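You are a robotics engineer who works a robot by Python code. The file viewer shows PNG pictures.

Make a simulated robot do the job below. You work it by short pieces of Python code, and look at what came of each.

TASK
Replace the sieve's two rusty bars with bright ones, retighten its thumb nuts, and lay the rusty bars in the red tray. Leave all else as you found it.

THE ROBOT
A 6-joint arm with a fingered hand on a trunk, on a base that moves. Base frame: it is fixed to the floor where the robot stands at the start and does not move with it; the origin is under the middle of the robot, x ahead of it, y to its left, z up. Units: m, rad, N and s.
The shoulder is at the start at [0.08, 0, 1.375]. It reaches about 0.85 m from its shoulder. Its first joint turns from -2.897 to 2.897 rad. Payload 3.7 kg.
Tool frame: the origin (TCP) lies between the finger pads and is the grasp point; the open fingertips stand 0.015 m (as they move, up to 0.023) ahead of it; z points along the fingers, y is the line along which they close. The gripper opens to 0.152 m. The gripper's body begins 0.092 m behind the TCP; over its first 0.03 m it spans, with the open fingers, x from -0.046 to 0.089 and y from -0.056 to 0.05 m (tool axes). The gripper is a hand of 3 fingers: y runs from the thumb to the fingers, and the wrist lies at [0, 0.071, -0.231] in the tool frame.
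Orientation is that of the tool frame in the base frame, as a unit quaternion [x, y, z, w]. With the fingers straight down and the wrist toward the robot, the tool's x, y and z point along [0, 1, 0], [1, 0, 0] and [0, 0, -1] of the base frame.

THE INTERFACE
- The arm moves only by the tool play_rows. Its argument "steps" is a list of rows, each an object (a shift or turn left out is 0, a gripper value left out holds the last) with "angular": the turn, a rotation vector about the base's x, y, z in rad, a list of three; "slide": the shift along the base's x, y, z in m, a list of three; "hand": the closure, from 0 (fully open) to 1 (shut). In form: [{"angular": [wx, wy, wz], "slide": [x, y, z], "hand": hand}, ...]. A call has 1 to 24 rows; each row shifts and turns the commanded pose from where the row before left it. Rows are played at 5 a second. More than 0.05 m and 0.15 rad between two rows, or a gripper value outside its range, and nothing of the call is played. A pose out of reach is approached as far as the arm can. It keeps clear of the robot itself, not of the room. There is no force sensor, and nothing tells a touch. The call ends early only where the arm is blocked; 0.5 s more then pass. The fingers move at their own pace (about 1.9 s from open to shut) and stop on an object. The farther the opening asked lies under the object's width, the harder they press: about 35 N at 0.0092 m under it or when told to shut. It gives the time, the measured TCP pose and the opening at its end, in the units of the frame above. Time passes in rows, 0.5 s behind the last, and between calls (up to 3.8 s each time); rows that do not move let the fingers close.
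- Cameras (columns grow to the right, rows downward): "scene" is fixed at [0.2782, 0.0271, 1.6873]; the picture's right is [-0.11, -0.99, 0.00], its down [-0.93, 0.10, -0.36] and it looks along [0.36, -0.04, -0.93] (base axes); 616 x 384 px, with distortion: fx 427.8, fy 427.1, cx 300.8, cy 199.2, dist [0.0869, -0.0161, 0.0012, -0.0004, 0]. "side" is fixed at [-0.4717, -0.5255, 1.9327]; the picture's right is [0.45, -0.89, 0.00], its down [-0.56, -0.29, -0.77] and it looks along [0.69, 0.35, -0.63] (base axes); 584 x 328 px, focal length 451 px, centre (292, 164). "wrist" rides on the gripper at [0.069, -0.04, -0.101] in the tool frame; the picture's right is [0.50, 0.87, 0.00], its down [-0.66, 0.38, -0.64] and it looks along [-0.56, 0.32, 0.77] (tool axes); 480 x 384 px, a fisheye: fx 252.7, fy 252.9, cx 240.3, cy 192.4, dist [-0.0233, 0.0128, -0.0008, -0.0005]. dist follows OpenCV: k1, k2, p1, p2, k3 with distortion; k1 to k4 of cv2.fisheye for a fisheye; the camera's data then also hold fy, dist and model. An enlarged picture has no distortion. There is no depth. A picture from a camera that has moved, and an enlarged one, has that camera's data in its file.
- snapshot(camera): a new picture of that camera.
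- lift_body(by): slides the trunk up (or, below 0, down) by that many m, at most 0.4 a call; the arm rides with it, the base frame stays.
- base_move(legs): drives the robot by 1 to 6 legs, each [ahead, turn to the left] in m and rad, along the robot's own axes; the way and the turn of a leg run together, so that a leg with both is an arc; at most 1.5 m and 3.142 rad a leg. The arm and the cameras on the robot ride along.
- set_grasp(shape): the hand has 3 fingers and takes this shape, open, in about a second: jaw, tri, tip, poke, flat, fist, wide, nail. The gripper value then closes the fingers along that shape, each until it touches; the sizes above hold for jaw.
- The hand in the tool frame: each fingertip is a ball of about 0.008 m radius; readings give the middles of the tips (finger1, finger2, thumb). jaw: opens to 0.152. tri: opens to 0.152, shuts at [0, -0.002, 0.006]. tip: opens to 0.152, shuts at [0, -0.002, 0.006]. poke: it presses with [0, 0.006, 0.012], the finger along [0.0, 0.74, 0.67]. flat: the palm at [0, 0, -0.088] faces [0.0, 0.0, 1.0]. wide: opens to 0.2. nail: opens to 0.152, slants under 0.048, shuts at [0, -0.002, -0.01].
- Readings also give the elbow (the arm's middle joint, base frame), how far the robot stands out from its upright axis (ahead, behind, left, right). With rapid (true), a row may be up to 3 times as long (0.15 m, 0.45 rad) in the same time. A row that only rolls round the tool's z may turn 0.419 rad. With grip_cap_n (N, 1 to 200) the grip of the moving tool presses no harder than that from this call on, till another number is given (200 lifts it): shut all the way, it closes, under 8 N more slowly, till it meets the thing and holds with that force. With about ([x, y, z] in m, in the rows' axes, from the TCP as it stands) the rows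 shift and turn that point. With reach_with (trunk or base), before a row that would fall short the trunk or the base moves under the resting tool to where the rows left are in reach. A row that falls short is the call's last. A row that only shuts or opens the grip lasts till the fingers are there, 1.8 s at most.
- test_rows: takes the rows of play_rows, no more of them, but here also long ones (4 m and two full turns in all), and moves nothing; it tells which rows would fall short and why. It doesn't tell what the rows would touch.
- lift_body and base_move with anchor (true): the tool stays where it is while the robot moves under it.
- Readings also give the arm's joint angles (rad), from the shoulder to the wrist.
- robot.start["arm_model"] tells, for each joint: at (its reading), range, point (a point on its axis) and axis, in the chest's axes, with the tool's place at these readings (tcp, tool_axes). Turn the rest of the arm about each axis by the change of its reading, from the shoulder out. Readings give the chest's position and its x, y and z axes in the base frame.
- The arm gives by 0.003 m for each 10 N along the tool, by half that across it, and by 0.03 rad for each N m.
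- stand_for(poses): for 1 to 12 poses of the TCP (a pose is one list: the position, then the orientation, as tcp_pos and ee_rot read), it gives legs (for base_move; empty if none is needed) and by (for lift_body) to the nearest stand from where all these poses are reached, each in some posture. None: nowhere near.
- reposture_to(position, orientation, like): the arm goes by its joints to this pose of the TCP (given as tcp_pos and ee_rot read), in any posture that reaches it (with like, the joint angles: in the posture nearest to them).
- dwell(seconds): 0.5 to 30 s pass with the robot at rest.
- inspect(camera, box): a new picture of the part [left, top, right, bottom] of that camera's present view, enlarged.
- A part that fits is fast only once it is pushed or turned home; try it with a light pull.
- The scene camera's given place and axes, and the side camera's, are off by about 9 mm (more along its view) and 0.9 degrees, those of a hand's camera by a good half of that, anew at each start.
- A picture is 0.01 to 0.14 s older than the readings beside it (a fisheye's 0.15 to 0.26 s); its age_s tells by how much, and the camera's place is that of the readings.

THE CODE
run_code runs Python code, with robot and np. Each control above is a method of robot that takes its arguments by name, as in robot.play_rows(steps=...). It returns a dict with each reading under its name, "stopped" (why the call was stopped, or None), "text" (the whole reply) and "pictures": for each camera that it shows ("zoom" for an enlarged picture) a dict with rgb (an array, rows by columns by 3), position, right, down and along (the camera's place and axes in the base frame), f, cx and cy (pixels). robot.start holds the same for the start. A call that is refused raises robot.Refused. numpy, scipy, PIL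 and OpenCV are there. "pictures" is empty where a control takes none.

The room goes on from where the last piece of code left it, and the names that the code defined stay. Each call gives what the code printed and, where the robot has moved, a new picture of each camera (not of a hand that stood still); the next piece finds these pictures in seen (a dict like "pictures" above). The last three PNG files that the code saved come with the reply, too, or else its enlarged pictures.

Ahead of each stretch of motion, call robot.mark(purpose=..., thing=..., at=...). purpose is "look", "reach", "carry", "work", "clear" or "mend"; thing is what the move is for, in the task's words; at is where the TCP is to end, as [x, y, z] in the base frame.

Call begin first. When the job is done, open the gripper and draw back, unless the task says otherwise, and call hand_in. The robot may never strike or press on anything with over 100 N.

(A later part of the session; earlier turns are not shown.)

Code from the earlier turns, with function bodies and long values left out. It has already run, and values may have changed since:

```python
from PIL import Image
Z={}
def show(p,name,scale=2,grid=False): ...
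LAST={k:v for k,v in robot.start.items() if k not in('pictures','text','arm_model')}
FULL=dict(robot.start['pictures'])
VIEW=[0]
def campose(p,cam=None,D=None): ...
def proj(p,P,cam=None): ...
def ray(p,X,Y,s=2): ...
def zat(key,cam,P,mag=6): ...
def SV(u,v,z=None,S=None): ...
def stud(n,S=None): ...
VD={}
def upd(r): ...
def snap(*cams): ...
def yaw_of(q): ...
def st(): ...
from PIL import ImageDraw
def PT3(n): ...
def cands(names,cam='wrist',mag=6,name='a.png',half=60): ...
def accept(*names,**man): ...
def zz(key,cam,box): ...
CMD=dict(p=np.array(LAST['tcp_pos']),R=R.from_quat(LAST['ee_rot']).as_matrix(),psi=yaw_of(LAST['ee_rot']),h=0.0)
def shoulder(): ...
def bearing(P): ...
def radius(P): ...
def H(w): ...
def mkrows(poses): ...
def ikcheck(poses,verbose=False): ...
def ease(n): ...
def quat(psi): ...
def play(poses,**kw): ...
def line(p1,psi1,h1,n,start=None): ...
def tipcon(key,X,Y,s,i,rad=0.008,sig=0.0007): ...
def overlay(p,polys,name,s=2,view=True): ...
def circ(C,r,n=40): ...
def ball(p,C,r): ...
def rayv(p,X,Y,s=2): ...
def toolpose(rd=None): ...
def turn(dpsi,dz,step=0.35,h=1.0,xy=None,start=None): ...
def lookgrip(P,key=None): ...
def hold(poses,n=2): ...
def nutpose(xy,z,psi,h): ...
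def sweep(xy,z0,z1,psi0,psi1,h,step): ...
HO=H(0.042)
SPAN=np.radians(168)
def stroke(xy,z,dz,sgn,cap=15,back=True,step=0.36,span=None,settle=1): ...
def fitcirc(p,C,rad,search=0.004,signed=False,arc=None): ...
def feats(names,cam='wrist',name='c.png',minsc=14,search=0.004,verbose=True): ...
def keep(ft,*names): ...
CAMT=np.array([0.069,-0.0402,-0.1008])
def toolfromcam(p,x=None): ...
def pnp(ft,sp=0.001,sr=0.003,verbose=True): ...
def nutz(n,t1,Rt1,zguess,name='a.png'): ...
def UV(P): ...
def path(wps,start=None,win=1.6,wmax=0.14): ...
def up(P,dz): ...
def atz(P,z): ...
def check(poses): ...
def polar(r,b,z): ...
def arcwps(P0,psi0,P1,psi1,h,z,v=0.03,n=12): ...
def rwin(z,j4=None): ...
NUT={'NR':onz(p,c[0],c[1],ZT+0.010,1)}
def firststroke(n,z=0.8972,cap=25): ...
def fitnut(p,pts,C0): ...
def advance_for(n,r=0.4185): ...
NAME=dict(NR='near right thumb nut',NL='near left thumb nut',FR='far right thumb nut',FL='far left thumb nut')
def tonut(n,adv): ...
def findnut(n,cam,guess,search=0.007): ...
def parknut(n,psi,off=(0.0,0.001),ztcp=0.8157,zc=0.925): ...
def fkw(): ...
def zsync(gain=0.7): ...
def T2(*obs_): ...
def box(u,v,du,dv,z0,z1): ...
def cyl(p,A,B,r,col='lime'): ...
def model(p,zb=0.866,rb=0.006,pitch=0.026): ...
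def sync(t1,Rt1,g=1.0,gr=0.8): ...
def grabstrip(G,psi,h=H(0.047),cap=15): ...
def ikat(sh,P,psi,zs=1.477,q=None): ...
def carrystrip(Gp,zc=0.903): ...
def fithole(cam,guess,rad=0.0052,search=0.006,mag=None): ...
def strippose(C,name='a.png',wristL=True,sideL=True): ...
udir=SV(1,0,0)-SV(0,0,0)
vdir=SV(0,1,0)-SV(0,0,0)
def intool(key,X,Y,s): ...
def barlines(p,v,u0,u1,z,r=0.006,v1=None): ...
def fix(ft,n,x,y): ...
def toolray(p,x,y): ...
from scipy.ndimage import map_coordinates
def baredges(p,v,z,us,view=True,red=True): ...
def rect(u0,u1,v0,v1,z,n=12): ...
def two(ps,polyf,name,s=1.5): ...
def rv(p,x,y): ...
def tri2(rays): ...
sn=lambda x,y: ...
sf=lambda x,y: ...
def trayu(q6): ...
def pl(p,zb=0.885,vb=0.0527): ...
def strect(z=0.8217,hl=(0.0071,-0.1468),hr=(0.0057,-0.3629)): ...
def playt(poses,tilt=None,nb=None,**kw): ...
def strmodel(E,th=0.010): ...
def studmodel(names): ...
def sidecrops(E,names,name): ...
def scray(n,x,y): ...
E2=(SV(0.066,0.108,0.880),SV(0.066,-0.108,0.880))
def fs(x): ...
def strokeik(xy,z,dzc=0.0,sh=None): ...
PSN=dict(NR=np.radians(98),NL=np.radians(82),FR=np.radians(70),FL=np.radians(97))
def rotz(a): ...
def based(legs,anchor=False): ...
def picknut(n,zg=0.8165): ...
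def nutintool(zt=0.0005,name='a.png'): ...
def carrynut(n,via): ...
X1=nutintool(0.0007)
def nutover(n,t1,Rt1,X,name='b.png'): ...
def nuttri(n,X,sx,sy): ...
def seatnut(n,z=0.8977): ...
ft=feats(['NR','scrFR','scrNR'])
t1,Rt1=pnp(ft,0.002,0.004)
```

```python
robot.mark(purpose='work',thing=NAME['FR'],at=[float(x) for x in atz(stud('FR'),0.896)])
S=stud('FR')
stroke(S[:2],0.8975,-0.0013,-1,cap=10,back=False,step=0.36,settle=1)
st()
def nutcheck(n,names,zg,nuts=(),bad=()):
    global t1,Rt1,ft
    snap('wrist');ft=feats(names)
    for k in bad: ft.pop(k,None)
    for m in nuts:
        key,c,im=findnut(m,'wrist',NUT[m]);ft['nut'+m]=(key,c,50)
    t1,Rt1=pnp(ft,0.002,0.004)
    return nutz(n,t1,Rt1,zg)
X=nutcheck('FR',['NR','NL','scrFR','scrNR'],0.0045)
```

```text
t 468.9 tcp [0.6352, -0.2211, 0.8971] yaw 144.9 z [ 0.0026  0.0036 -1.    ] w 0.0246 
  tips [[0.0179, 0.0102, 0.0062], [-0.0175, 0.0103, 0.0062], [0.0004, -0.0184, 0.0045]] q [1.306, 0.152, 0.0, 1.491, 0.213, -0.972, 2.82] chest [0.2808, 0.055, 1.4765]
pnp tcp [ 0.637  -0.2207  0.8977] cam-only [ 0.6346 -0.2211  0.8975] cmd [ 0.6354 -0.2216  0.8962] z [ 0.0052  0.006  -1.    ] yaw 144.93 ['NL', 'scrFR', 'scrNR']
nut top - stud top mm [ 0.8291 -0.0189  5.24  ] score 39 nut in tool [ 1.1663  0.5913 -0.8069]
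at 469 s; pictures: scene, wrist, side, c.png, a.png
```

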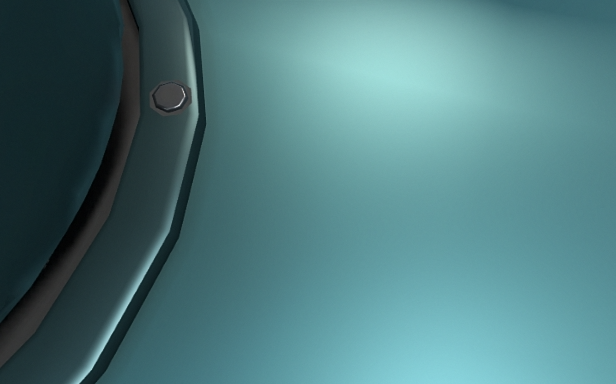

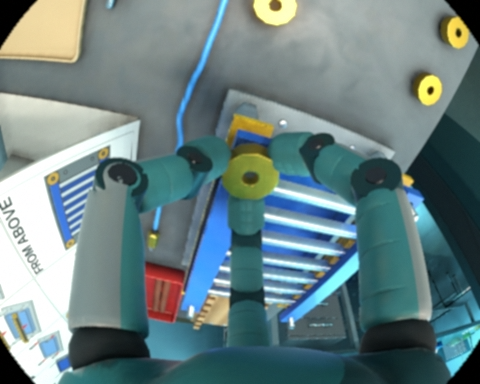

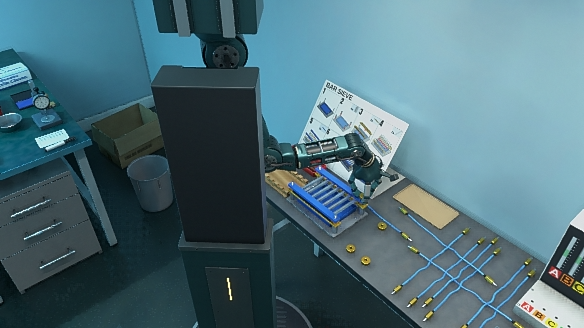

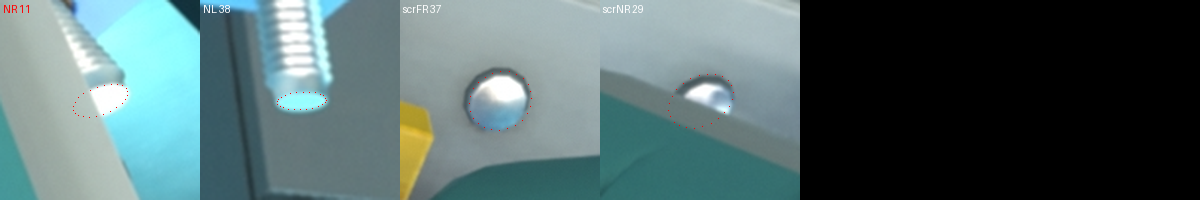

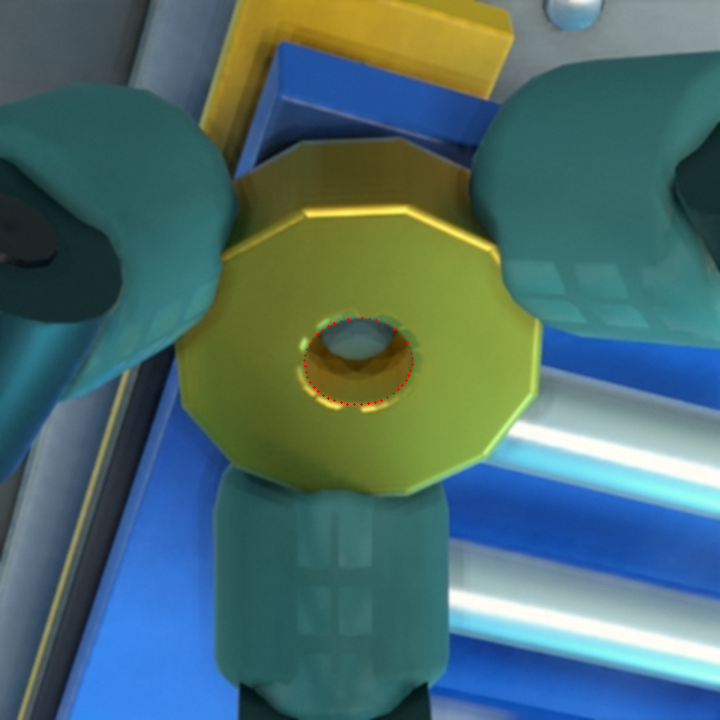

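```python
def depth(name='a.png',zt=0.001):
    """nut top above stud top, from the stud's face seen inside the nut's hole"""
    t0,Rt0=toolfromcam(FULL['wrist']);p=zz(f'wd{VIEW[0]}','wrist',[208,140,288,212])
    c,sc,E,k=fitcirc(p,t0+Rt0@np.array([0,0.0,zt]),0.0043,0.004)
    img=np.asarray(p['rgb']).astype(float);hgt=E[:,1].max()-E[:,1].min();kk=hgt/(8.6*0.782)
    ys=np.arange(c[1]-hgt/2,c[1]+hgt/2+6,0.25);prof=0
    for dx in (-2,0,2): prof=prof+map_coordinates(img[:,:,2]/(img[:,:,0]+img[:,:,1]+10)*2,[ys-0.5,np.full_like(ys,c[0]+dx-0.5)],order=1)/3
    m=np.where(prof>0.72)[0];ye=ys[m[-1]] if len(m) else ys[0]
    d=(2.9*0.782*kk-(ye-c[1]))/(0.624*kk)+0.5
    im=Image.fromarray(img.astype(np.uint8)).resize((720,720),Image.LANCZOS);dr=ImageDraw.Draw(im)
    for q_ in E[::2]: dr.point(tuple(q_*1.5),fill='red')
    dr.line([c[0]*1.5-15,ye*1.5,c[0]*1.5+15,ye*1.5],fill='lime')
    if name: im.save(name)
    print('nut top above stud top mm',round(d,2),'score',round(sc));return d,np.asarray(im)
d0,i0=depth(None)
stroke(S[:2],0.8978,-0.0012,-1,cap=12);st();snap('wrist');d1,i1=depth(None)
stroke(S[:2],0.8967,-0.0010,-1,cap=12);st();snap('wrist');d2,i2=depth(None)
Image.fromarray(np.hstack([i0,i1,i2])).resize((1620,540)).save('a.png')
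```

```text
nut top above stud top mm 4.81 score 33
t 479.1 tcp [0.6334, -0.2221, 0.897] yaw 144.4 z [ 0.0134  0.0001 -0.9999] w 0.0249 
  tips [[0.0182, 0.0109, 0.0066], [-0.0165, 0.0086, 0.006], [0.0005, -0.019, 0.0043]] q [1.304, 0.147, 0.0, 1.494, 0.204, -0.962, 2.836] chest [0.2788, 0.0529, 1.4756]
nut top above stud top mm 3.42 score 31
t 489.1 tcp [0.6353, -0.2234, 0.896] yaw 144.9 z [ 0.0062  0.0055 -1.    ] w 0.0261 
  tips [[0.0175, 0.0106, 0.0061], [-0.0167, 0.0101, 0.0052], [0.0001, -0.0176, 0.0047]] q [1.306, 0.152, 0.0, 1.484, 0.213, -0.962, 2.817] chest [0.2797, 0.0535, 1.4766]
nut top above stud top mm 2.2 score 34
at 489 s; pictures: scene, wrist, side, a.png
```

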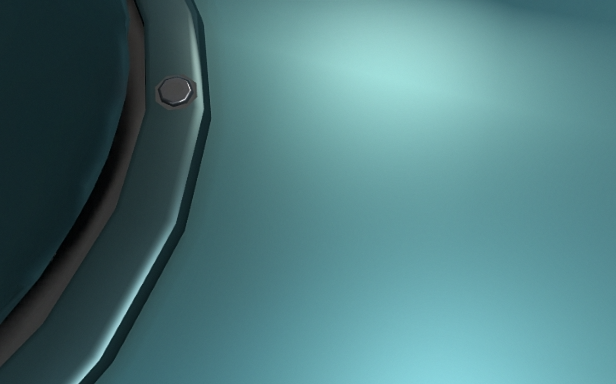

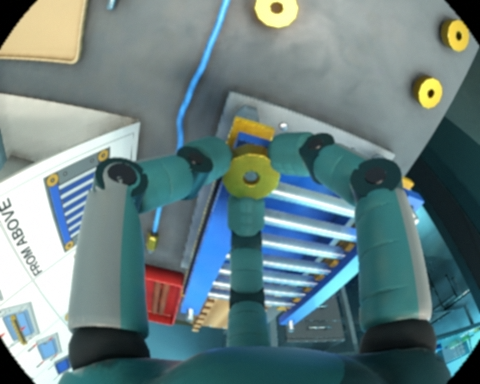

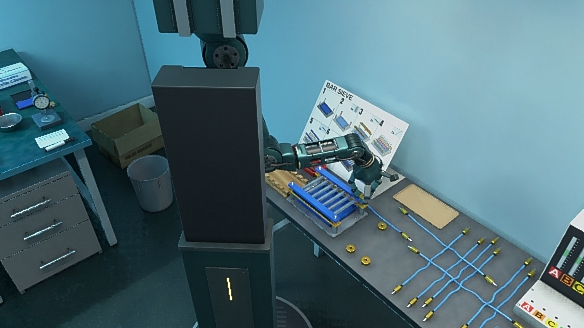

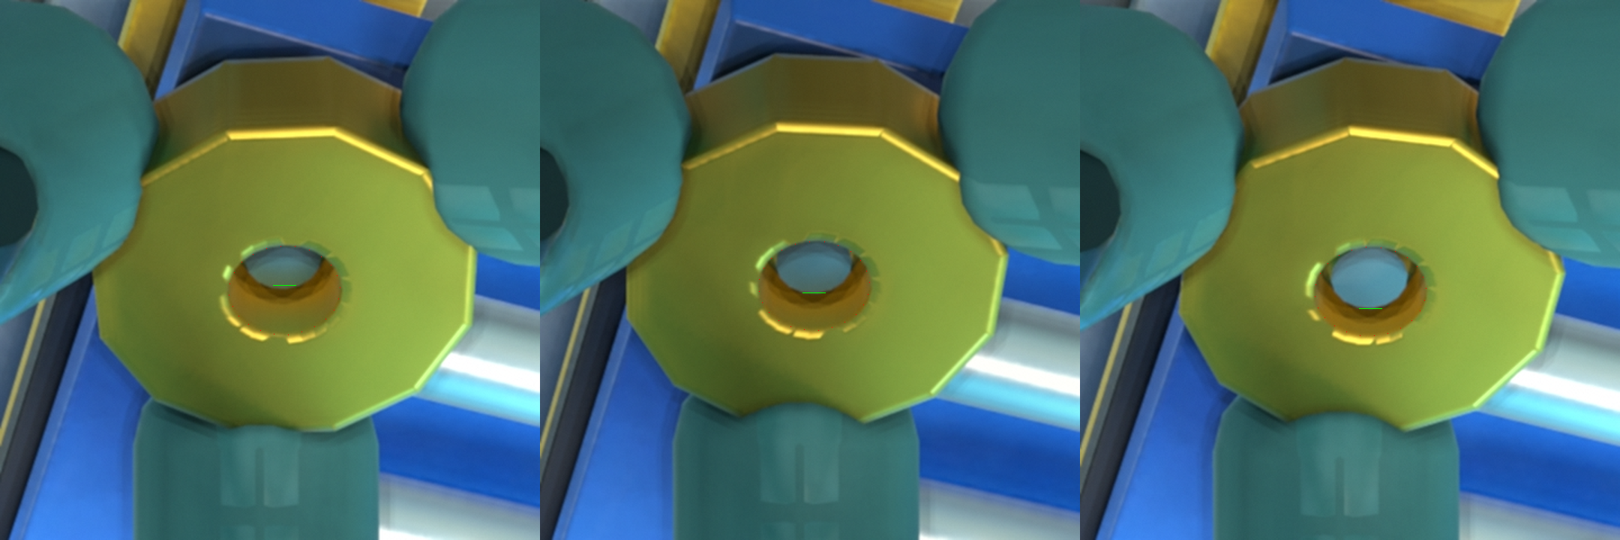

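```python
ks=[k for k,p in Z.items() if isinstance(p,dict) and p.get('cam')=='wrist' and p.get('view',999)<25]
print([(k,Z[k]['view']) for k in ks if not any(s in k for s in ('scr','rack'))])
```

```text
[('wrist2NL', 2), ('wrist2NR', 2), ('wrist2FL', 2), ('wrist2FR', 2), ('wrist2sn1', 2), ('wrist2sn3', 2), ('wrist2sn4', 2), ('wrist3NL', 3), ('wrist3NR', 3), ('wrist3FR', 3), ('wrist4NL', 4), ('wrist4NR', 4), ('wrist4FL', 4), ('wrist4FR', 4), ('wA', 4), ('wB', 5), ('wrist5NR', 5), ('wrist5FR', 5), ('wg6', 6), ('wrist6NR', 6), ('wrist6FR', 6), ('wrist7NR', 7), ('wrist7FR', 7), ('wg8', 8), ('wrist8NL', 8), ('wrist8NR', 8), ('wrist8FL', 8), ('wrist8FR', 8), ('wg10', 10), ('wg12', 12), ('wg14', 14), ('wrist14NL', 14), ('wrist14FR', 14), ('wrist16NL', 16), ('wrist16FR', 16), ('wg16', 16), ('wp', 17), ('wp2', 18), ('wp3', 19), ('wrist22NL', 22), ('wrist24FL', 24), ('wg24', 24)]
at 489 s; pictures: none, as the robot has not moved
```

```python
ims=[np.asarray(Image.fromarray(np.asarray(Z[k]['rgb']).astype(np.uint8)).resize((600,600),Image.LANCZOS)) for k in ('wrist3NR','wrist4NR','wA','wB','wg6','wrist22NL')]
Image.fromarray(np.vstack([np.hstack(ims[:3]),np.hstack(ims[3:])])).save('a.png')
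```

```text
at 489 s; pictures: a.png
```

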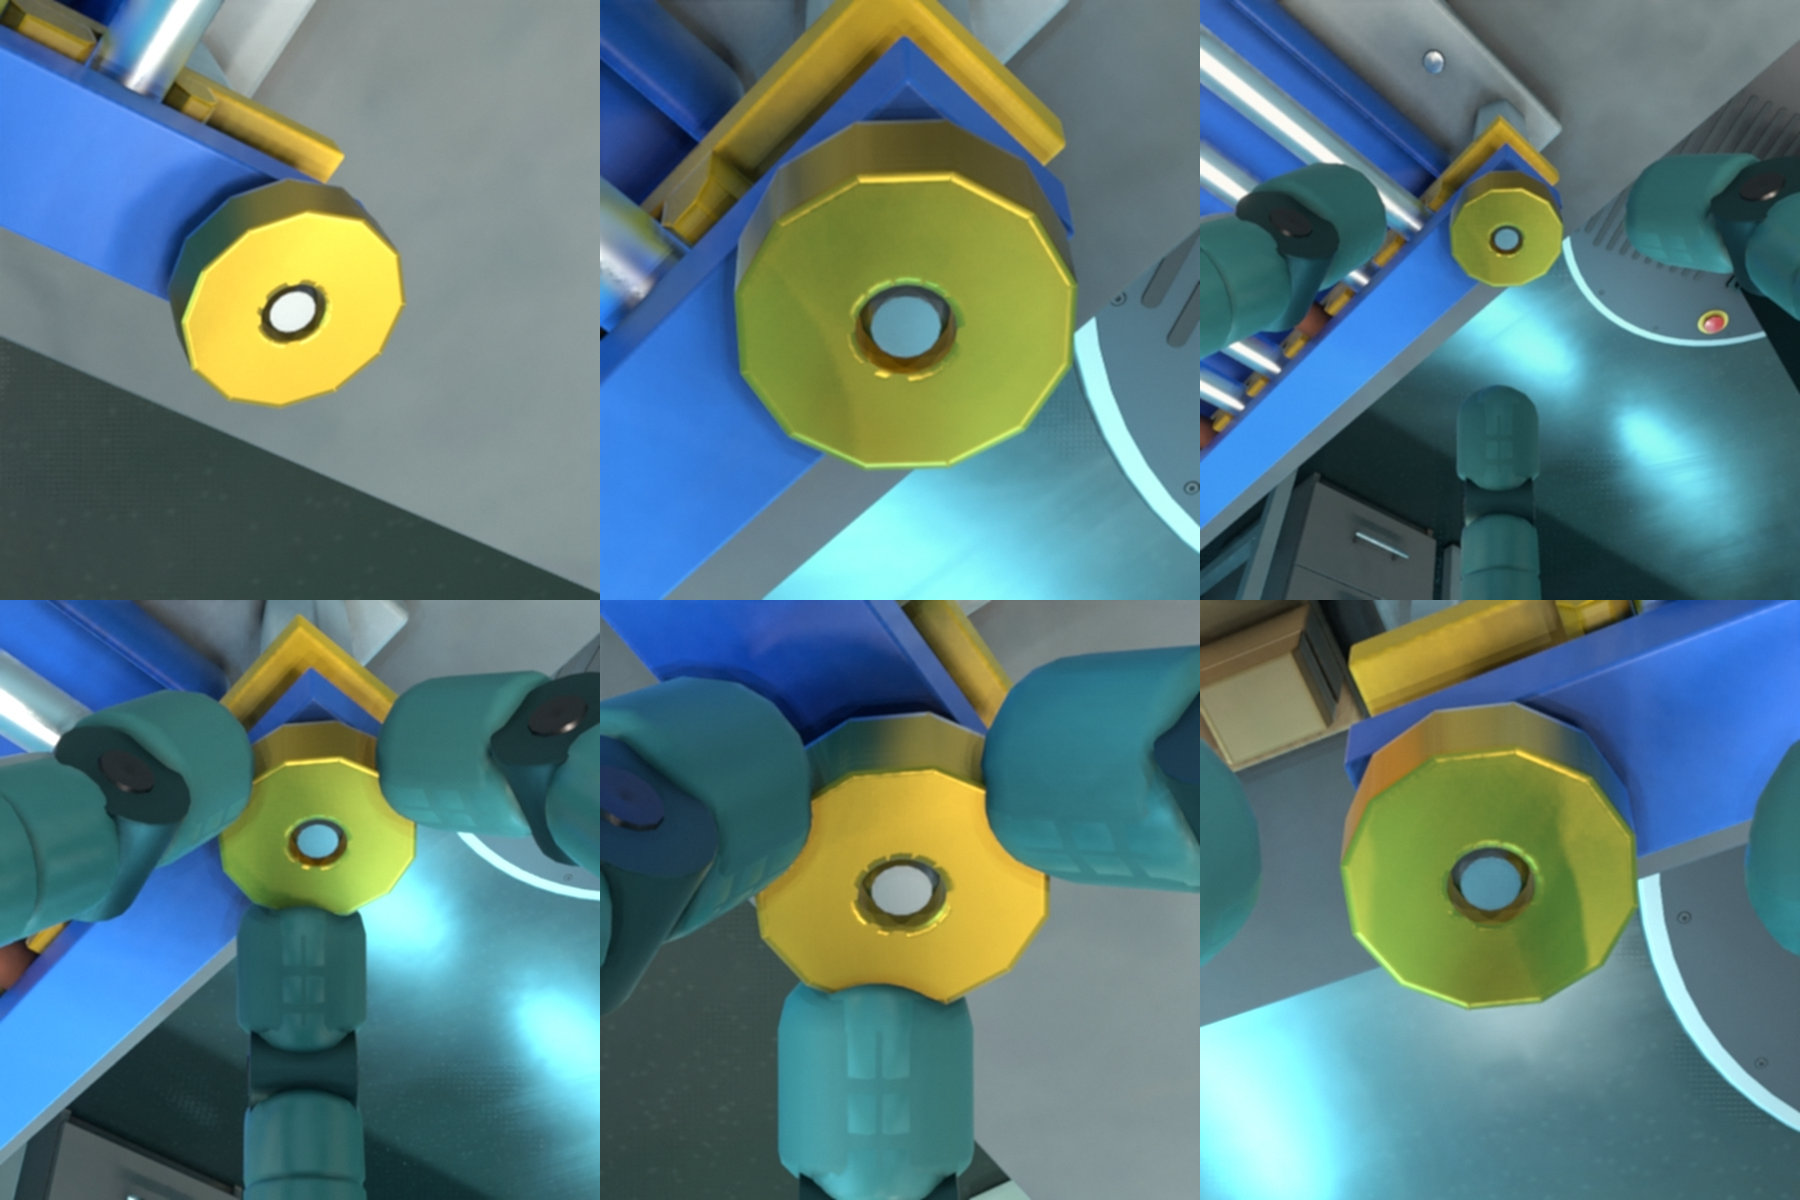

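```python
def depth_on(p,P,name=None):
    c,sc,E,k=fitcirc(p,P,0.0043,0.004)
    img=np.asarray(p['rgb']).astype(float);hgt=E[:,1].max()-E[:,1].min();wid=E[:,0].max()-E[:,0].min();cs=hgt/wid;sn_=np.sqrt(1-cs*cs);kk=wid/8.6
    ys=np.arange(c[1]-hgt/2,c[1]+hgt/2+6,0.25);prof=0
    for dx in (-1,0,1): prof=prof+map_coordinates(img[:,:,2]/(img[:,:,0]+img[:,:,1]+10)*2,[ys-0.5,np.full_like(ys,c[0]+dx-0.5)],order=1)/3
    m=np.where(prof>0.72)[0];ye=ys[m[-1]]
    return round((2.9*cs*kk-(ye-c[1]))/(sn_*kk)+0.5,2),round(sc),round(cs,3)
for k,n in (('wB','NR'),('wrist4NR','NR'),('wrist22NL','NL')): print(k,depth_on(Z[k],stud(n)))
stroke(S[:2],0.8957,-0.0004,-1,cap=15);st();snap('wrist');d3,i3=depth('a.png',0.002)
print('yaw lag deg',np.degrees((yaw_of(LAST['ee_rot'])-CMD['psi']+np.pi)%(2*np.pi)-np.pi))
```

```text
wB (np.float64(0.53), 50, np.float64(0.802))
wrist4NR (np.float64(0.82), 42, np.float64(0.878))
wrist22NL (np.float64(0.54), 35, np.float64(0.868))
t 499.3 tcp [0.6344, -0.2214, 0.8938] yaw 144.4 z [ 0.0062  0.0054 -1.    ] w 0.0234 
  tips [[0.0179, 0.0111, 0.0058], [-0.0154, 0.0091, 0.0047], [0.0005, -0.0189, 0.0061]] q [1.302, 0.15, 0.0, 1.484, 0.206, -0.96, 2.834] chest [0.2799, 0.0529, 1.4761]
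nut top above stud top mm 0.98 score 32
yaw lag deg -0.16864135889708273
at 499 s; pictures: scene, wrist, side, a.png
```

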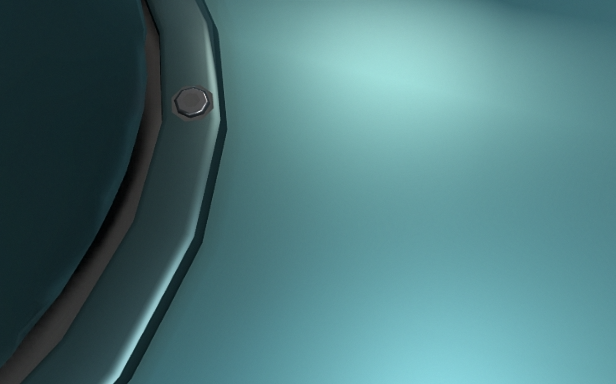

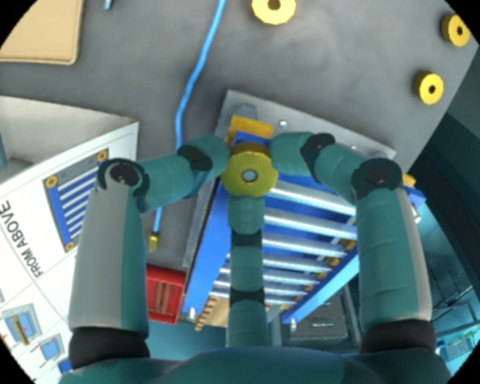

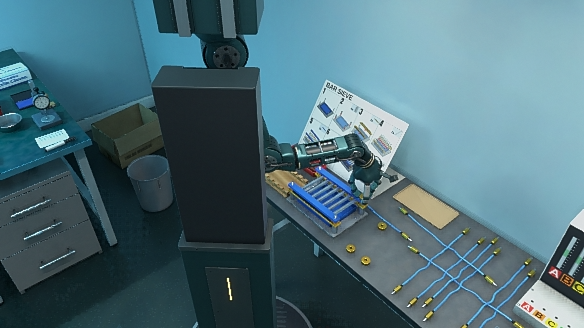

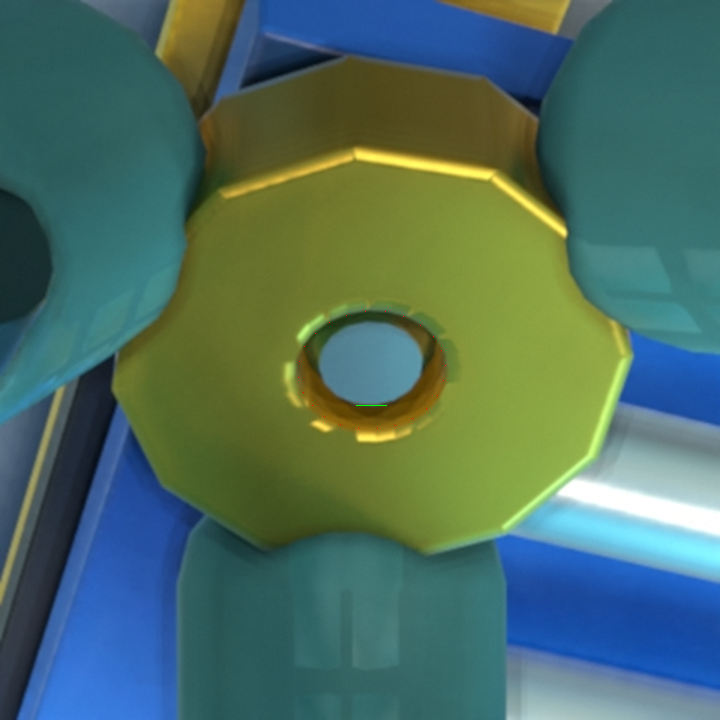

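```python
from scipy.ndimage import gaussian_filter
def phase(zt=0.0015):
    """turn of the nut's 12 corners against the hand, mod 30 deg (tool axes)"""
    t0,Rt0=toolfromcam(FULL['wrist']);p=Z[f'wd{VIEW[0]}']
    c,sc,E,k=fitcirc(p,t0+Rt0@np.array([0,0.0,zt]),0.0043,0.004);o,d=ray(p,c[0],c[1],1)
    ol=(o-t0)@Rt0;dl=d@Rt0;X=ol+dl*(zt-ol[2])/dl[2]
    g=gaussian_filter(np.asarray(p['rgb']).astype(float),(1,1,0));G=np.sqrt((np.gradient(g,axis=0)**2+np.gradient(g,axis=1)**2).sum(2));G=np.minimum(G,12)
    best=[]
    for ph in np.arange(0,30,0.5):
        sb=0
        for r_ in np.arange(0.0138,0.0152,0.0002):
            for dz in (-0.0005,0,0.0005):
                a=np.radians(ph+30*np.arange(13));V=np.c_[r_*np.cos(a),r_*np.sin(a),np.full(13,dz)]
                P=np.concatenate([V[:-1]+(V[1:]-V[:-1])*s for s in (0,0.1,0.25,0.5,0.75,0.9)])+X
                uv=proj(p,t0+P@Rt0.T);sb=max(sb,map_coordinates(G,[uv[:,1]-0.5,uv[:,0]-0.5],order=1).mean())
        best.append(sb)
    return float(np.arange(0,30,0.5)[int(np.argmax(best))])
def lag(): return round(float(np.degrees((yaw_of(LAST['ee_rot'])-CMD['psi']+np.pi)%(2*np.pi)-np.pi)),2)
def tang():
    t=np.array(LAST['fingertips']);return np.round(np.degrees((np.arctan2(t[:,1],t[:,0])-np.radians([30,150,-90])+np.pi)%(2*np.pi)-np.pi),1)
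def report():
    snap('wrist');d,im=depth(None,0.002);print('  rel',round(np.degrees(CMD['psi']-bearing(S))),'lag',lag(),'tips turned',tang(),'phase',phase(),'w',LAST['gripper_width']);return im
print('phase before',phase())
ZN=0.8953
b=bearing(S);poses=[(CMD['p'].copy(),CMD['psi'],HO)]+sweep(S[:2],CMD['p'][2],ZN,CMD['psi'],b+SPAN,HO,0.405)+[nutpose(S[:2],ZN,b+SPAN,1.0)]
play(poses,grip_cap_n=30);ims=[report()]
def turn(deg,step=0.25,cap=30):
    play(hold(sweep(S[:2],ZN,ZN,CMD['psi'],CMD['psi']-np.radians(deg),1.0,step),1),grip_cap_n=cap)
turn(120);ims.append(report())
Image.fromarray(np.hstack(ims)).save('a.png')
```

```text
phase before 25.0
nut top above stud top mm 2.06 score 29
  rel 168 lag 0.07 tips turned [ 1.8 -1.4 -1.3] phase 2.0 w 0.022
nut top above stud top mm 0.59 score 34
  rel 48 lag -0.24 tips turned [ 0.2 -1.4  0. ] phase 4.5 w 0.0227
at 508 s; pictures: scene, wrist, side, a.png
```

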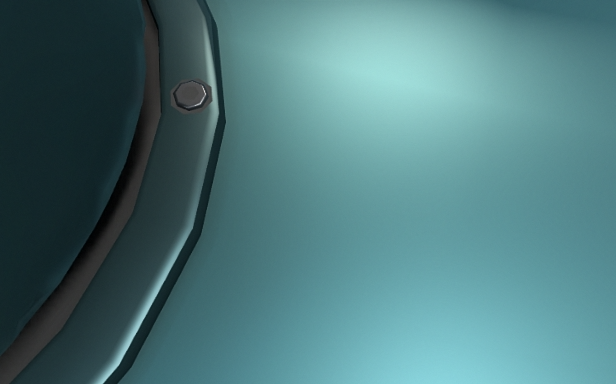

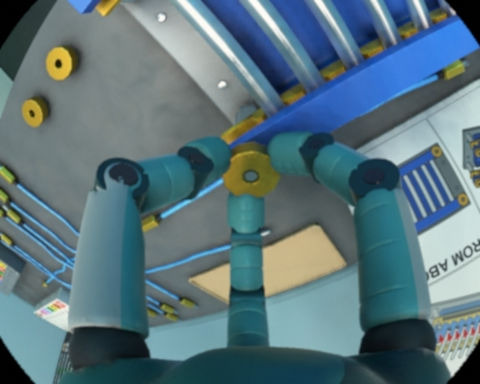

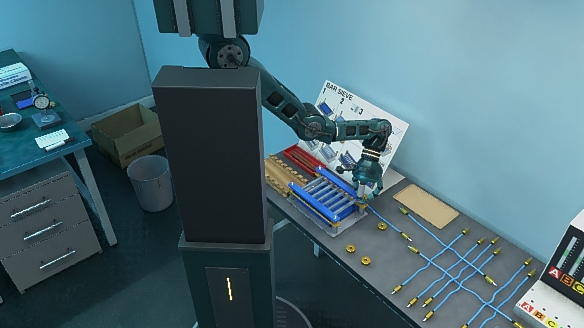

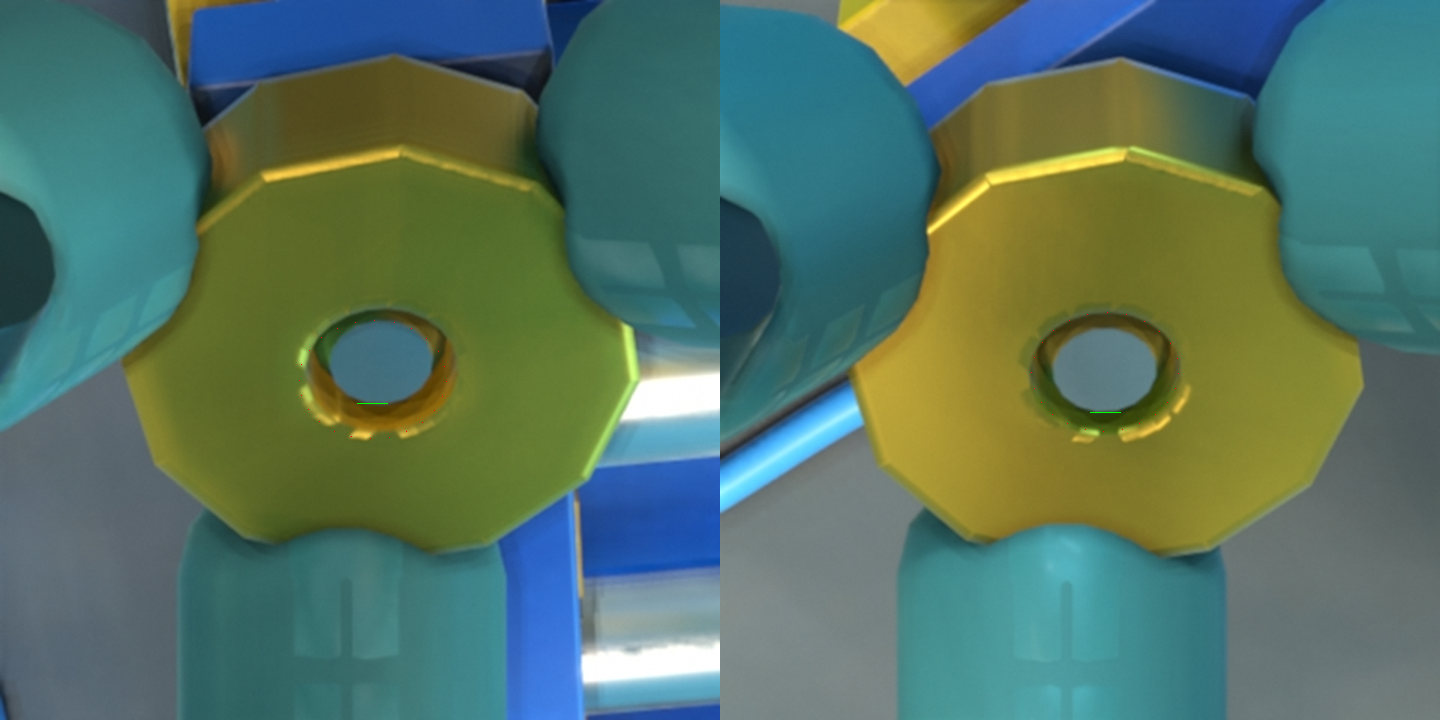

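```python
turn(50,0.2);im=report();Image.fromarray(im).save('a.png');st()
```

```text
nut top above stud top mm 0.44 score 39
  rel -2 lag -0.07 tips turned [ 0.2 -1.4  0. ] phase 4.5 w 0.0227
t 509.9 tcp [0.6317, -0.2216, 0.8943] yaw -49.5 z [-0.0031 -0.0033 -1.    ] w 0.0227 
  tips [[0.0179, 0.0104, 0.0063], [-0.0149, 0.0091, 0.0041], [0.0, -0.0178, 0.0052]] q [1.267, 0.717, 0.0, 0.524, 0.016, -1.943, 0.03] chest [0.2788, 0.0527, 1.4762]
at 510 s; pictures: scene, wrist, side, a.png
```

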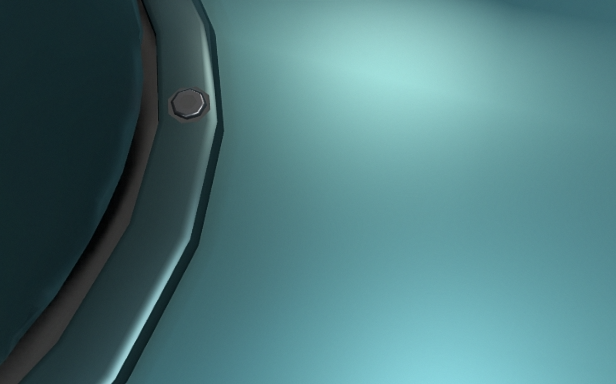

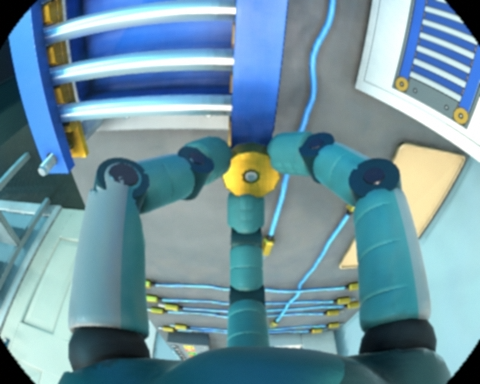

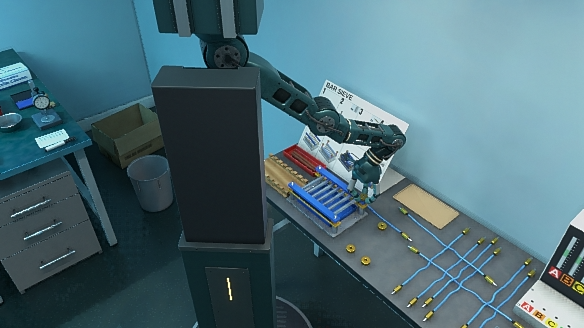

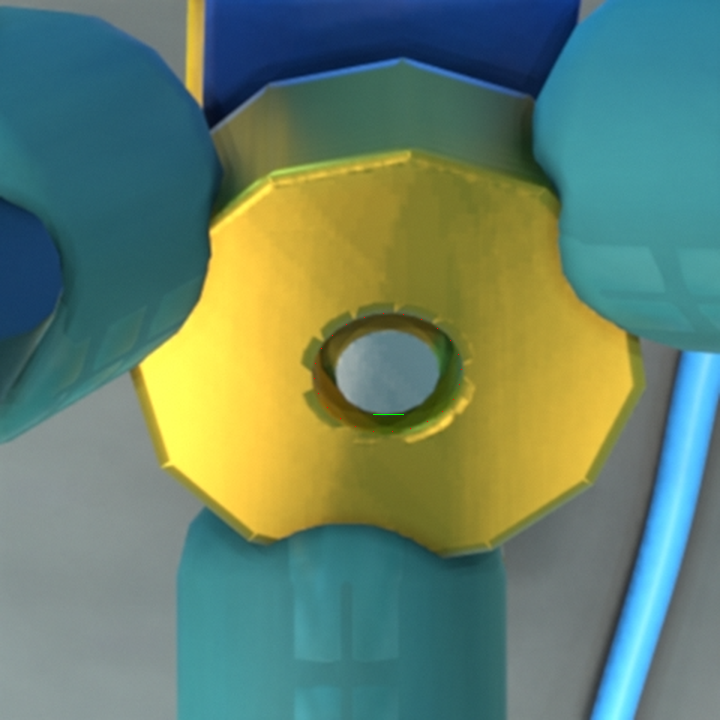

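```python
turn(60,0.2);im=report();Image.fromarray(im).save('a.png');st()
```

```text
nut top above stud top mm 0.29 score 43
  rel -62 lag -0.02 tips turned [ 0.2 -1.4 -1.6] phase 2.5 w 0.0233
t 512.0 tcp [0.6327, -0.2203, 0.8939] yaw -109.5 z [-0.0092  0.0056 -0.9999] w 0.0233 
  tips [[0.0179, 0.0104, 0.0063], [-0.0149, 0.0091, 0.0041], [-0.0005, -0.0174, 0.0053]] q [1.395, 0.527, 0.0, 0.888, 0.565, -1.836, 0.981] chest [0.2792, 0.0542, 1.4757]
at 512 s; pictures: scene, wrist, side, a.png
```

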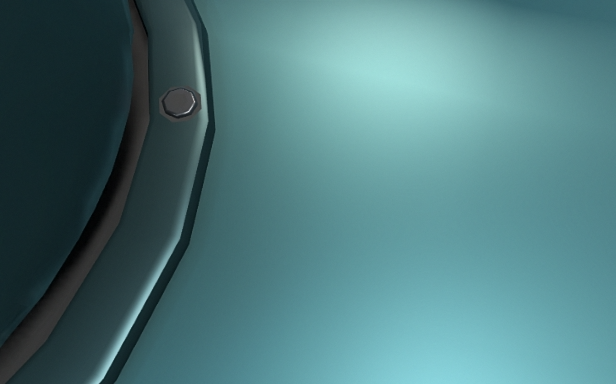

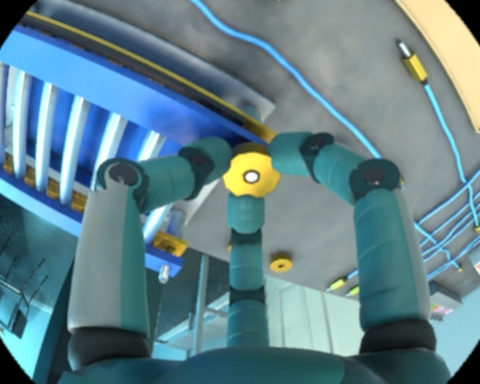

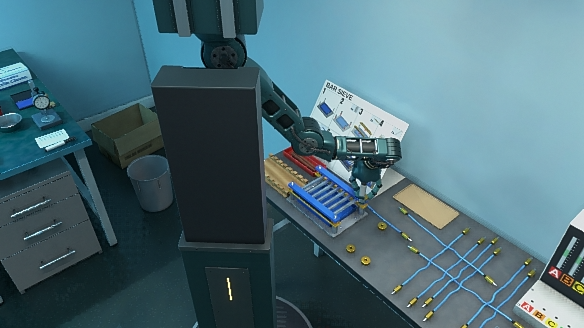

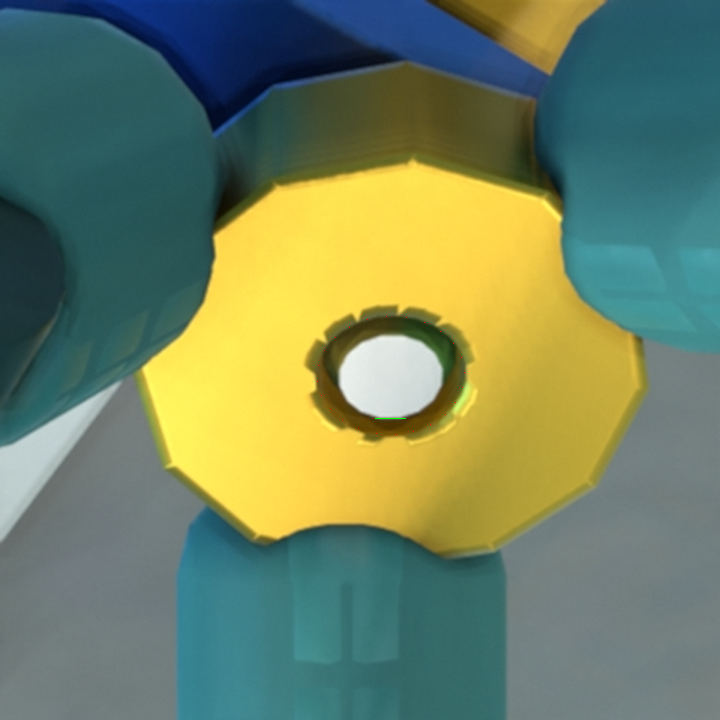

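```python
ks=[(k,p.get('cam'),p['rgb'].shape[:2],round(p['f'])) for k,p in Z.items() if isinstance(p,dict) and p.get('cam') in('side','scene')]
print(ks[:40])
snap('side');VD[('wrist',VIEW[0])]=np.zeros(6)
sidecrops(E2,['FL','FR'],'c.png')
```

```text
[('s1', 'scene', (385, 616), 1268), ('d1', 'side', (328, 584), 1556), ('s2', 'side', (328, 584), 1356), ('d2', 'side', (328, 584), 1478), ('s3', 'side', (328, 584), 2685), ('s4', 'scene', (385, 616), 556), ('d3', 'side', (328, 584), 739), ('d4', 'side', (328, 584), 1971), ('s5', 'side', (328, 584), 2687), ('scene0NL', 'scene', (385, 616), 2562), ('scene0NR', 'scene', (385, 616), 2574), ('scene0FL', 'scene', (385, 616), 2562), ('scene0FR', 'scene', (385, 616), 2577), ('side0NL', 'side', (328, 584), 2687), ('side0NR', 'side', (328, 584), 2685), ('side0FL', 'side', (328, 584), 2687), ('side0FR', 'side', (328, 584), 2713), ('scene0mid', 'scene', (385, 616), 2138), ('scene0rack', 'scene', (385, 616), 2138), ('dA', 'side', (328, 584), 2274), ('dB', 'side', (328, 584), 2687), ('dg6', 'side', (328, 584), 2685), ('dg8', 'side', (328, 584), 2685), ('dg10', 'side', (328, 584), 2685), ('dg12', 'side', (328, 584), 2685), ('dg14', 'side', (328, 584), 2685), ('sP', 'scene', (385, 616), 873), ('sC', 'scene', (385, 616), 2580), ('dC', 'side', (328, 584), 2685), ('dp', 'side', (328, 584), 2685), ('dg', 'side', (328, 584), 2687), ('side39nutNR', 'side', (328, 584), 2685), ('side39nutNL', 'side', (328, 584), 2687), ('dS', 'side', (328, 584), 2239), ('dN', 'side', (328, 584), 1802), ('side83h200', 'side', (328, 584), 2687), ('side83h201', 'side', (328, 584), 2713), ('side84h203', 'side', (328, 584), 2713), ('side84h204', 'side', (328, 584), 2687), ('side86h206', 'side', (328, 584), 2687)]
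at 512 s; pictures: c.png
```

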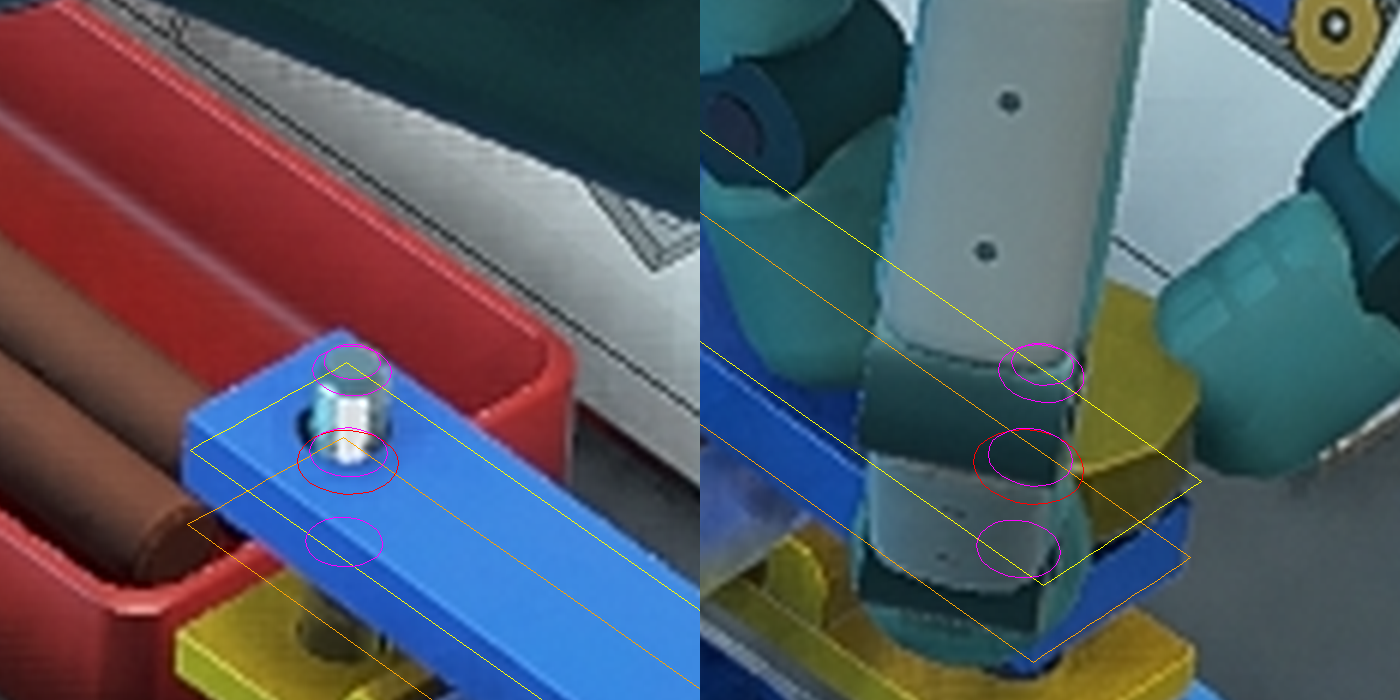

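```python
robot.mark(purpose='mend',thing=NAME['FR'],at=[float(x) for x in atz(S,ZN)])
turn(-120,0.3,cap=15);im=report();Image.fromarray(im).save('a.png');st()
snap('side');VD[('wrist',VIEW[0])]=np.zeros(6)
sidecrops(E2,['FL','FR'],'c.png')
```

```text
nut top above stud top mm 0.59 score 36
  rel 58 lag -0.42 tips turned [0.2 0.9 1.2] phase 3.5 w 0.0228
t 514.5 tcp [0.6327, -0.2229, 0.894] yaw 10.1 z [ 0.0005 -0.0056 -1.    ] w 0.0228 
  tips [[0.0179, 0.0104, 0.0063], [-0.0162, 0.009, 0.0059], [0.0004, -0.0186, 0.0061]] q [1.127, 0.541, 0.0, 0.867, -0.548, -1.855, -0.909] chest [0.278, 0.0535, 1.4762]
at 514 s; pictures: scene, wrist, side, a.png, c.png
```

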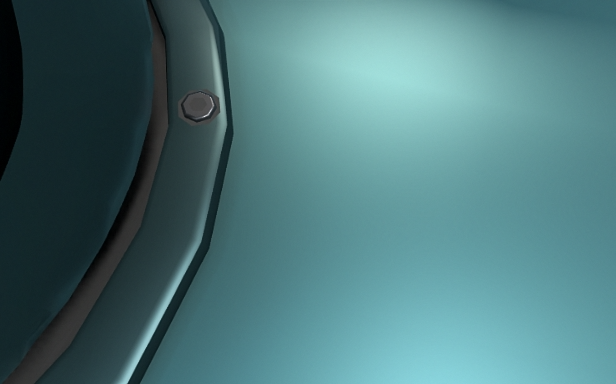

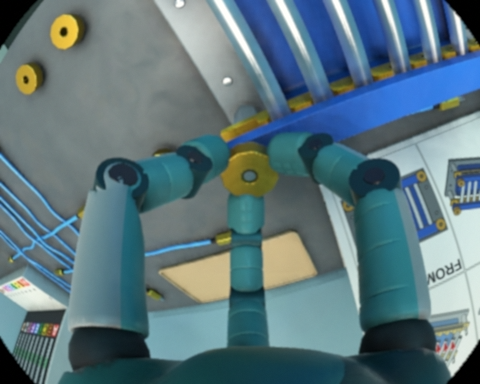

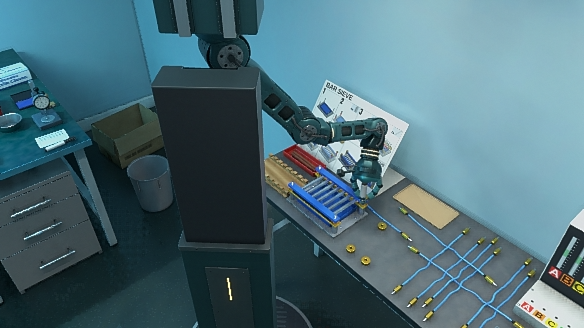

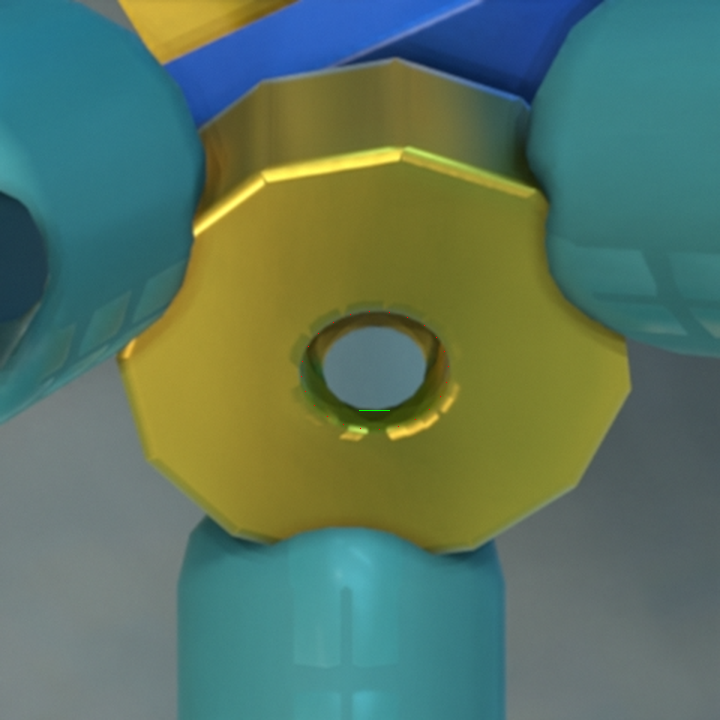

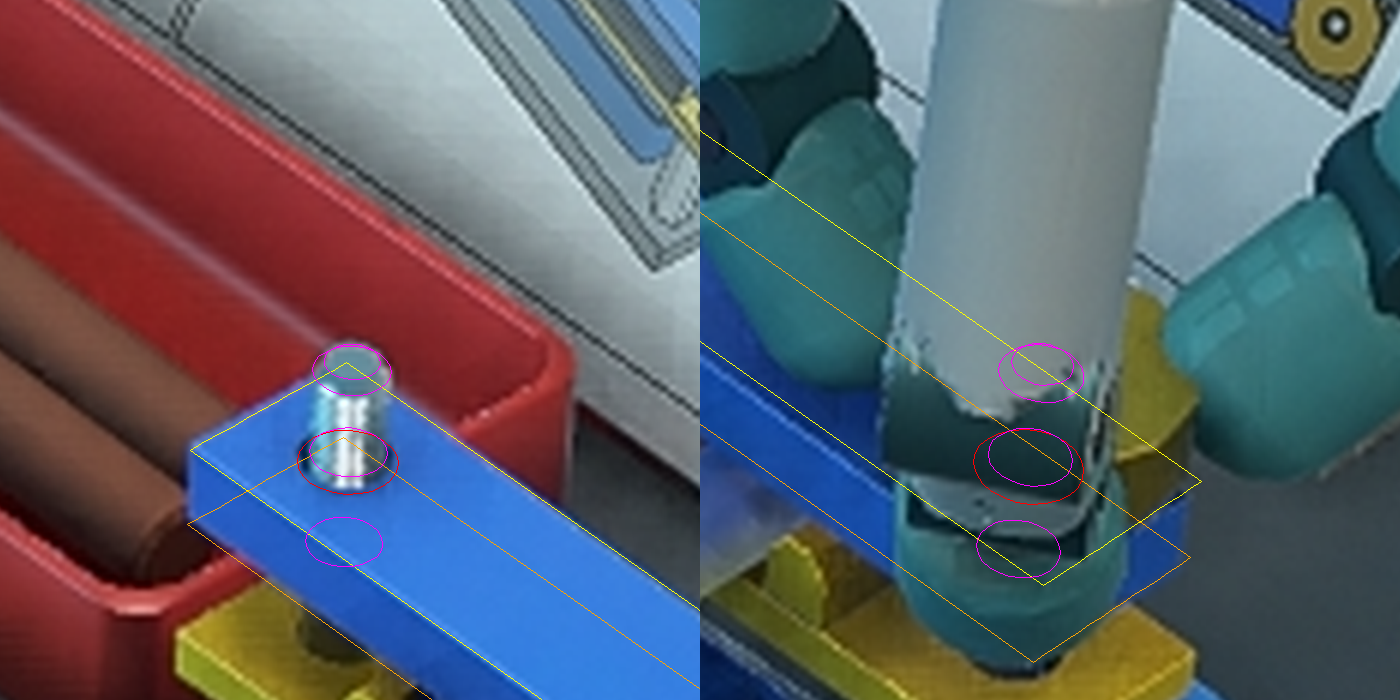

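```python
def leave(n,nxt,via=(),zl=0.85,rapid=False):
    """open, rise and go above the parked nut nxt"""
    P0=CMD['p'].copy();ps0=CMD['psi'];ps=PSN[nxt];E=atz(NUT[nxt],zl)
    robot.mark(purpose='clear',thing=NAME[n],at=[float(x) for x in atz(P0,0.915)])
    p1=[(P0,ps0,HO)]
    W=[(atz(P0,0.915),ps0+(ps-ps0)*0.25,HO,0.012)]+[(P,ps0+(ps-ps0)*f,HO,0.025) for P,f in via]+[(atz(E,0.895),ps,HO,0.02),(E,ps,HO,0.02)]
    p2=path(W,start=p1[0],win=1.6,wmax=0.24 if rapid else 0.14)
    check(p1+p2);print(len(p2))
    play(p1+p2[:2],grip_cap_n=10,**({'rapid':True} if rapid else {}))
    robot.mark(purpose='reach',thing=NAME[nxt],at=[float(x) for x in atz(E,0.8165)])
    play(hold(p2[2:],1),grip_cap_n=10,**({'rapid':True} if rapid else {}));st()
leave('FR','FL',via=[(SV(0.072,-0.17,0.916),0.8)])
snap('wrist','side');show(FULL['wrist'],'a.png',2)
ft=feats(['NR','FR','scrFR','scrNR'])
key,c,im=findnut('FL','wrist',NUT['FL']);ft['nutFL']=(key,c,50);Image.fromarray(im).save('b.png')
```

```text
15
t 519.3 tcp [0.6097, -0.3057, 0.8502] yaw 97.2 z [ 0.0039  0.0022 -1.    ] w 0.0432 
  tips [[0.0251, 0.0156, 0.0061], [-0.0249, 0.0143, 0.0059], [-0.0005, -0.029, 0.0054]] q [1.342, 0.379, 0.0, 0.97, -0.478, -0.784, -2.363] chest [0.2794, 0.0536, 1.4752]
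at 519 s; pictures: scene, wrist, side, a.png, c.png, b.png
```

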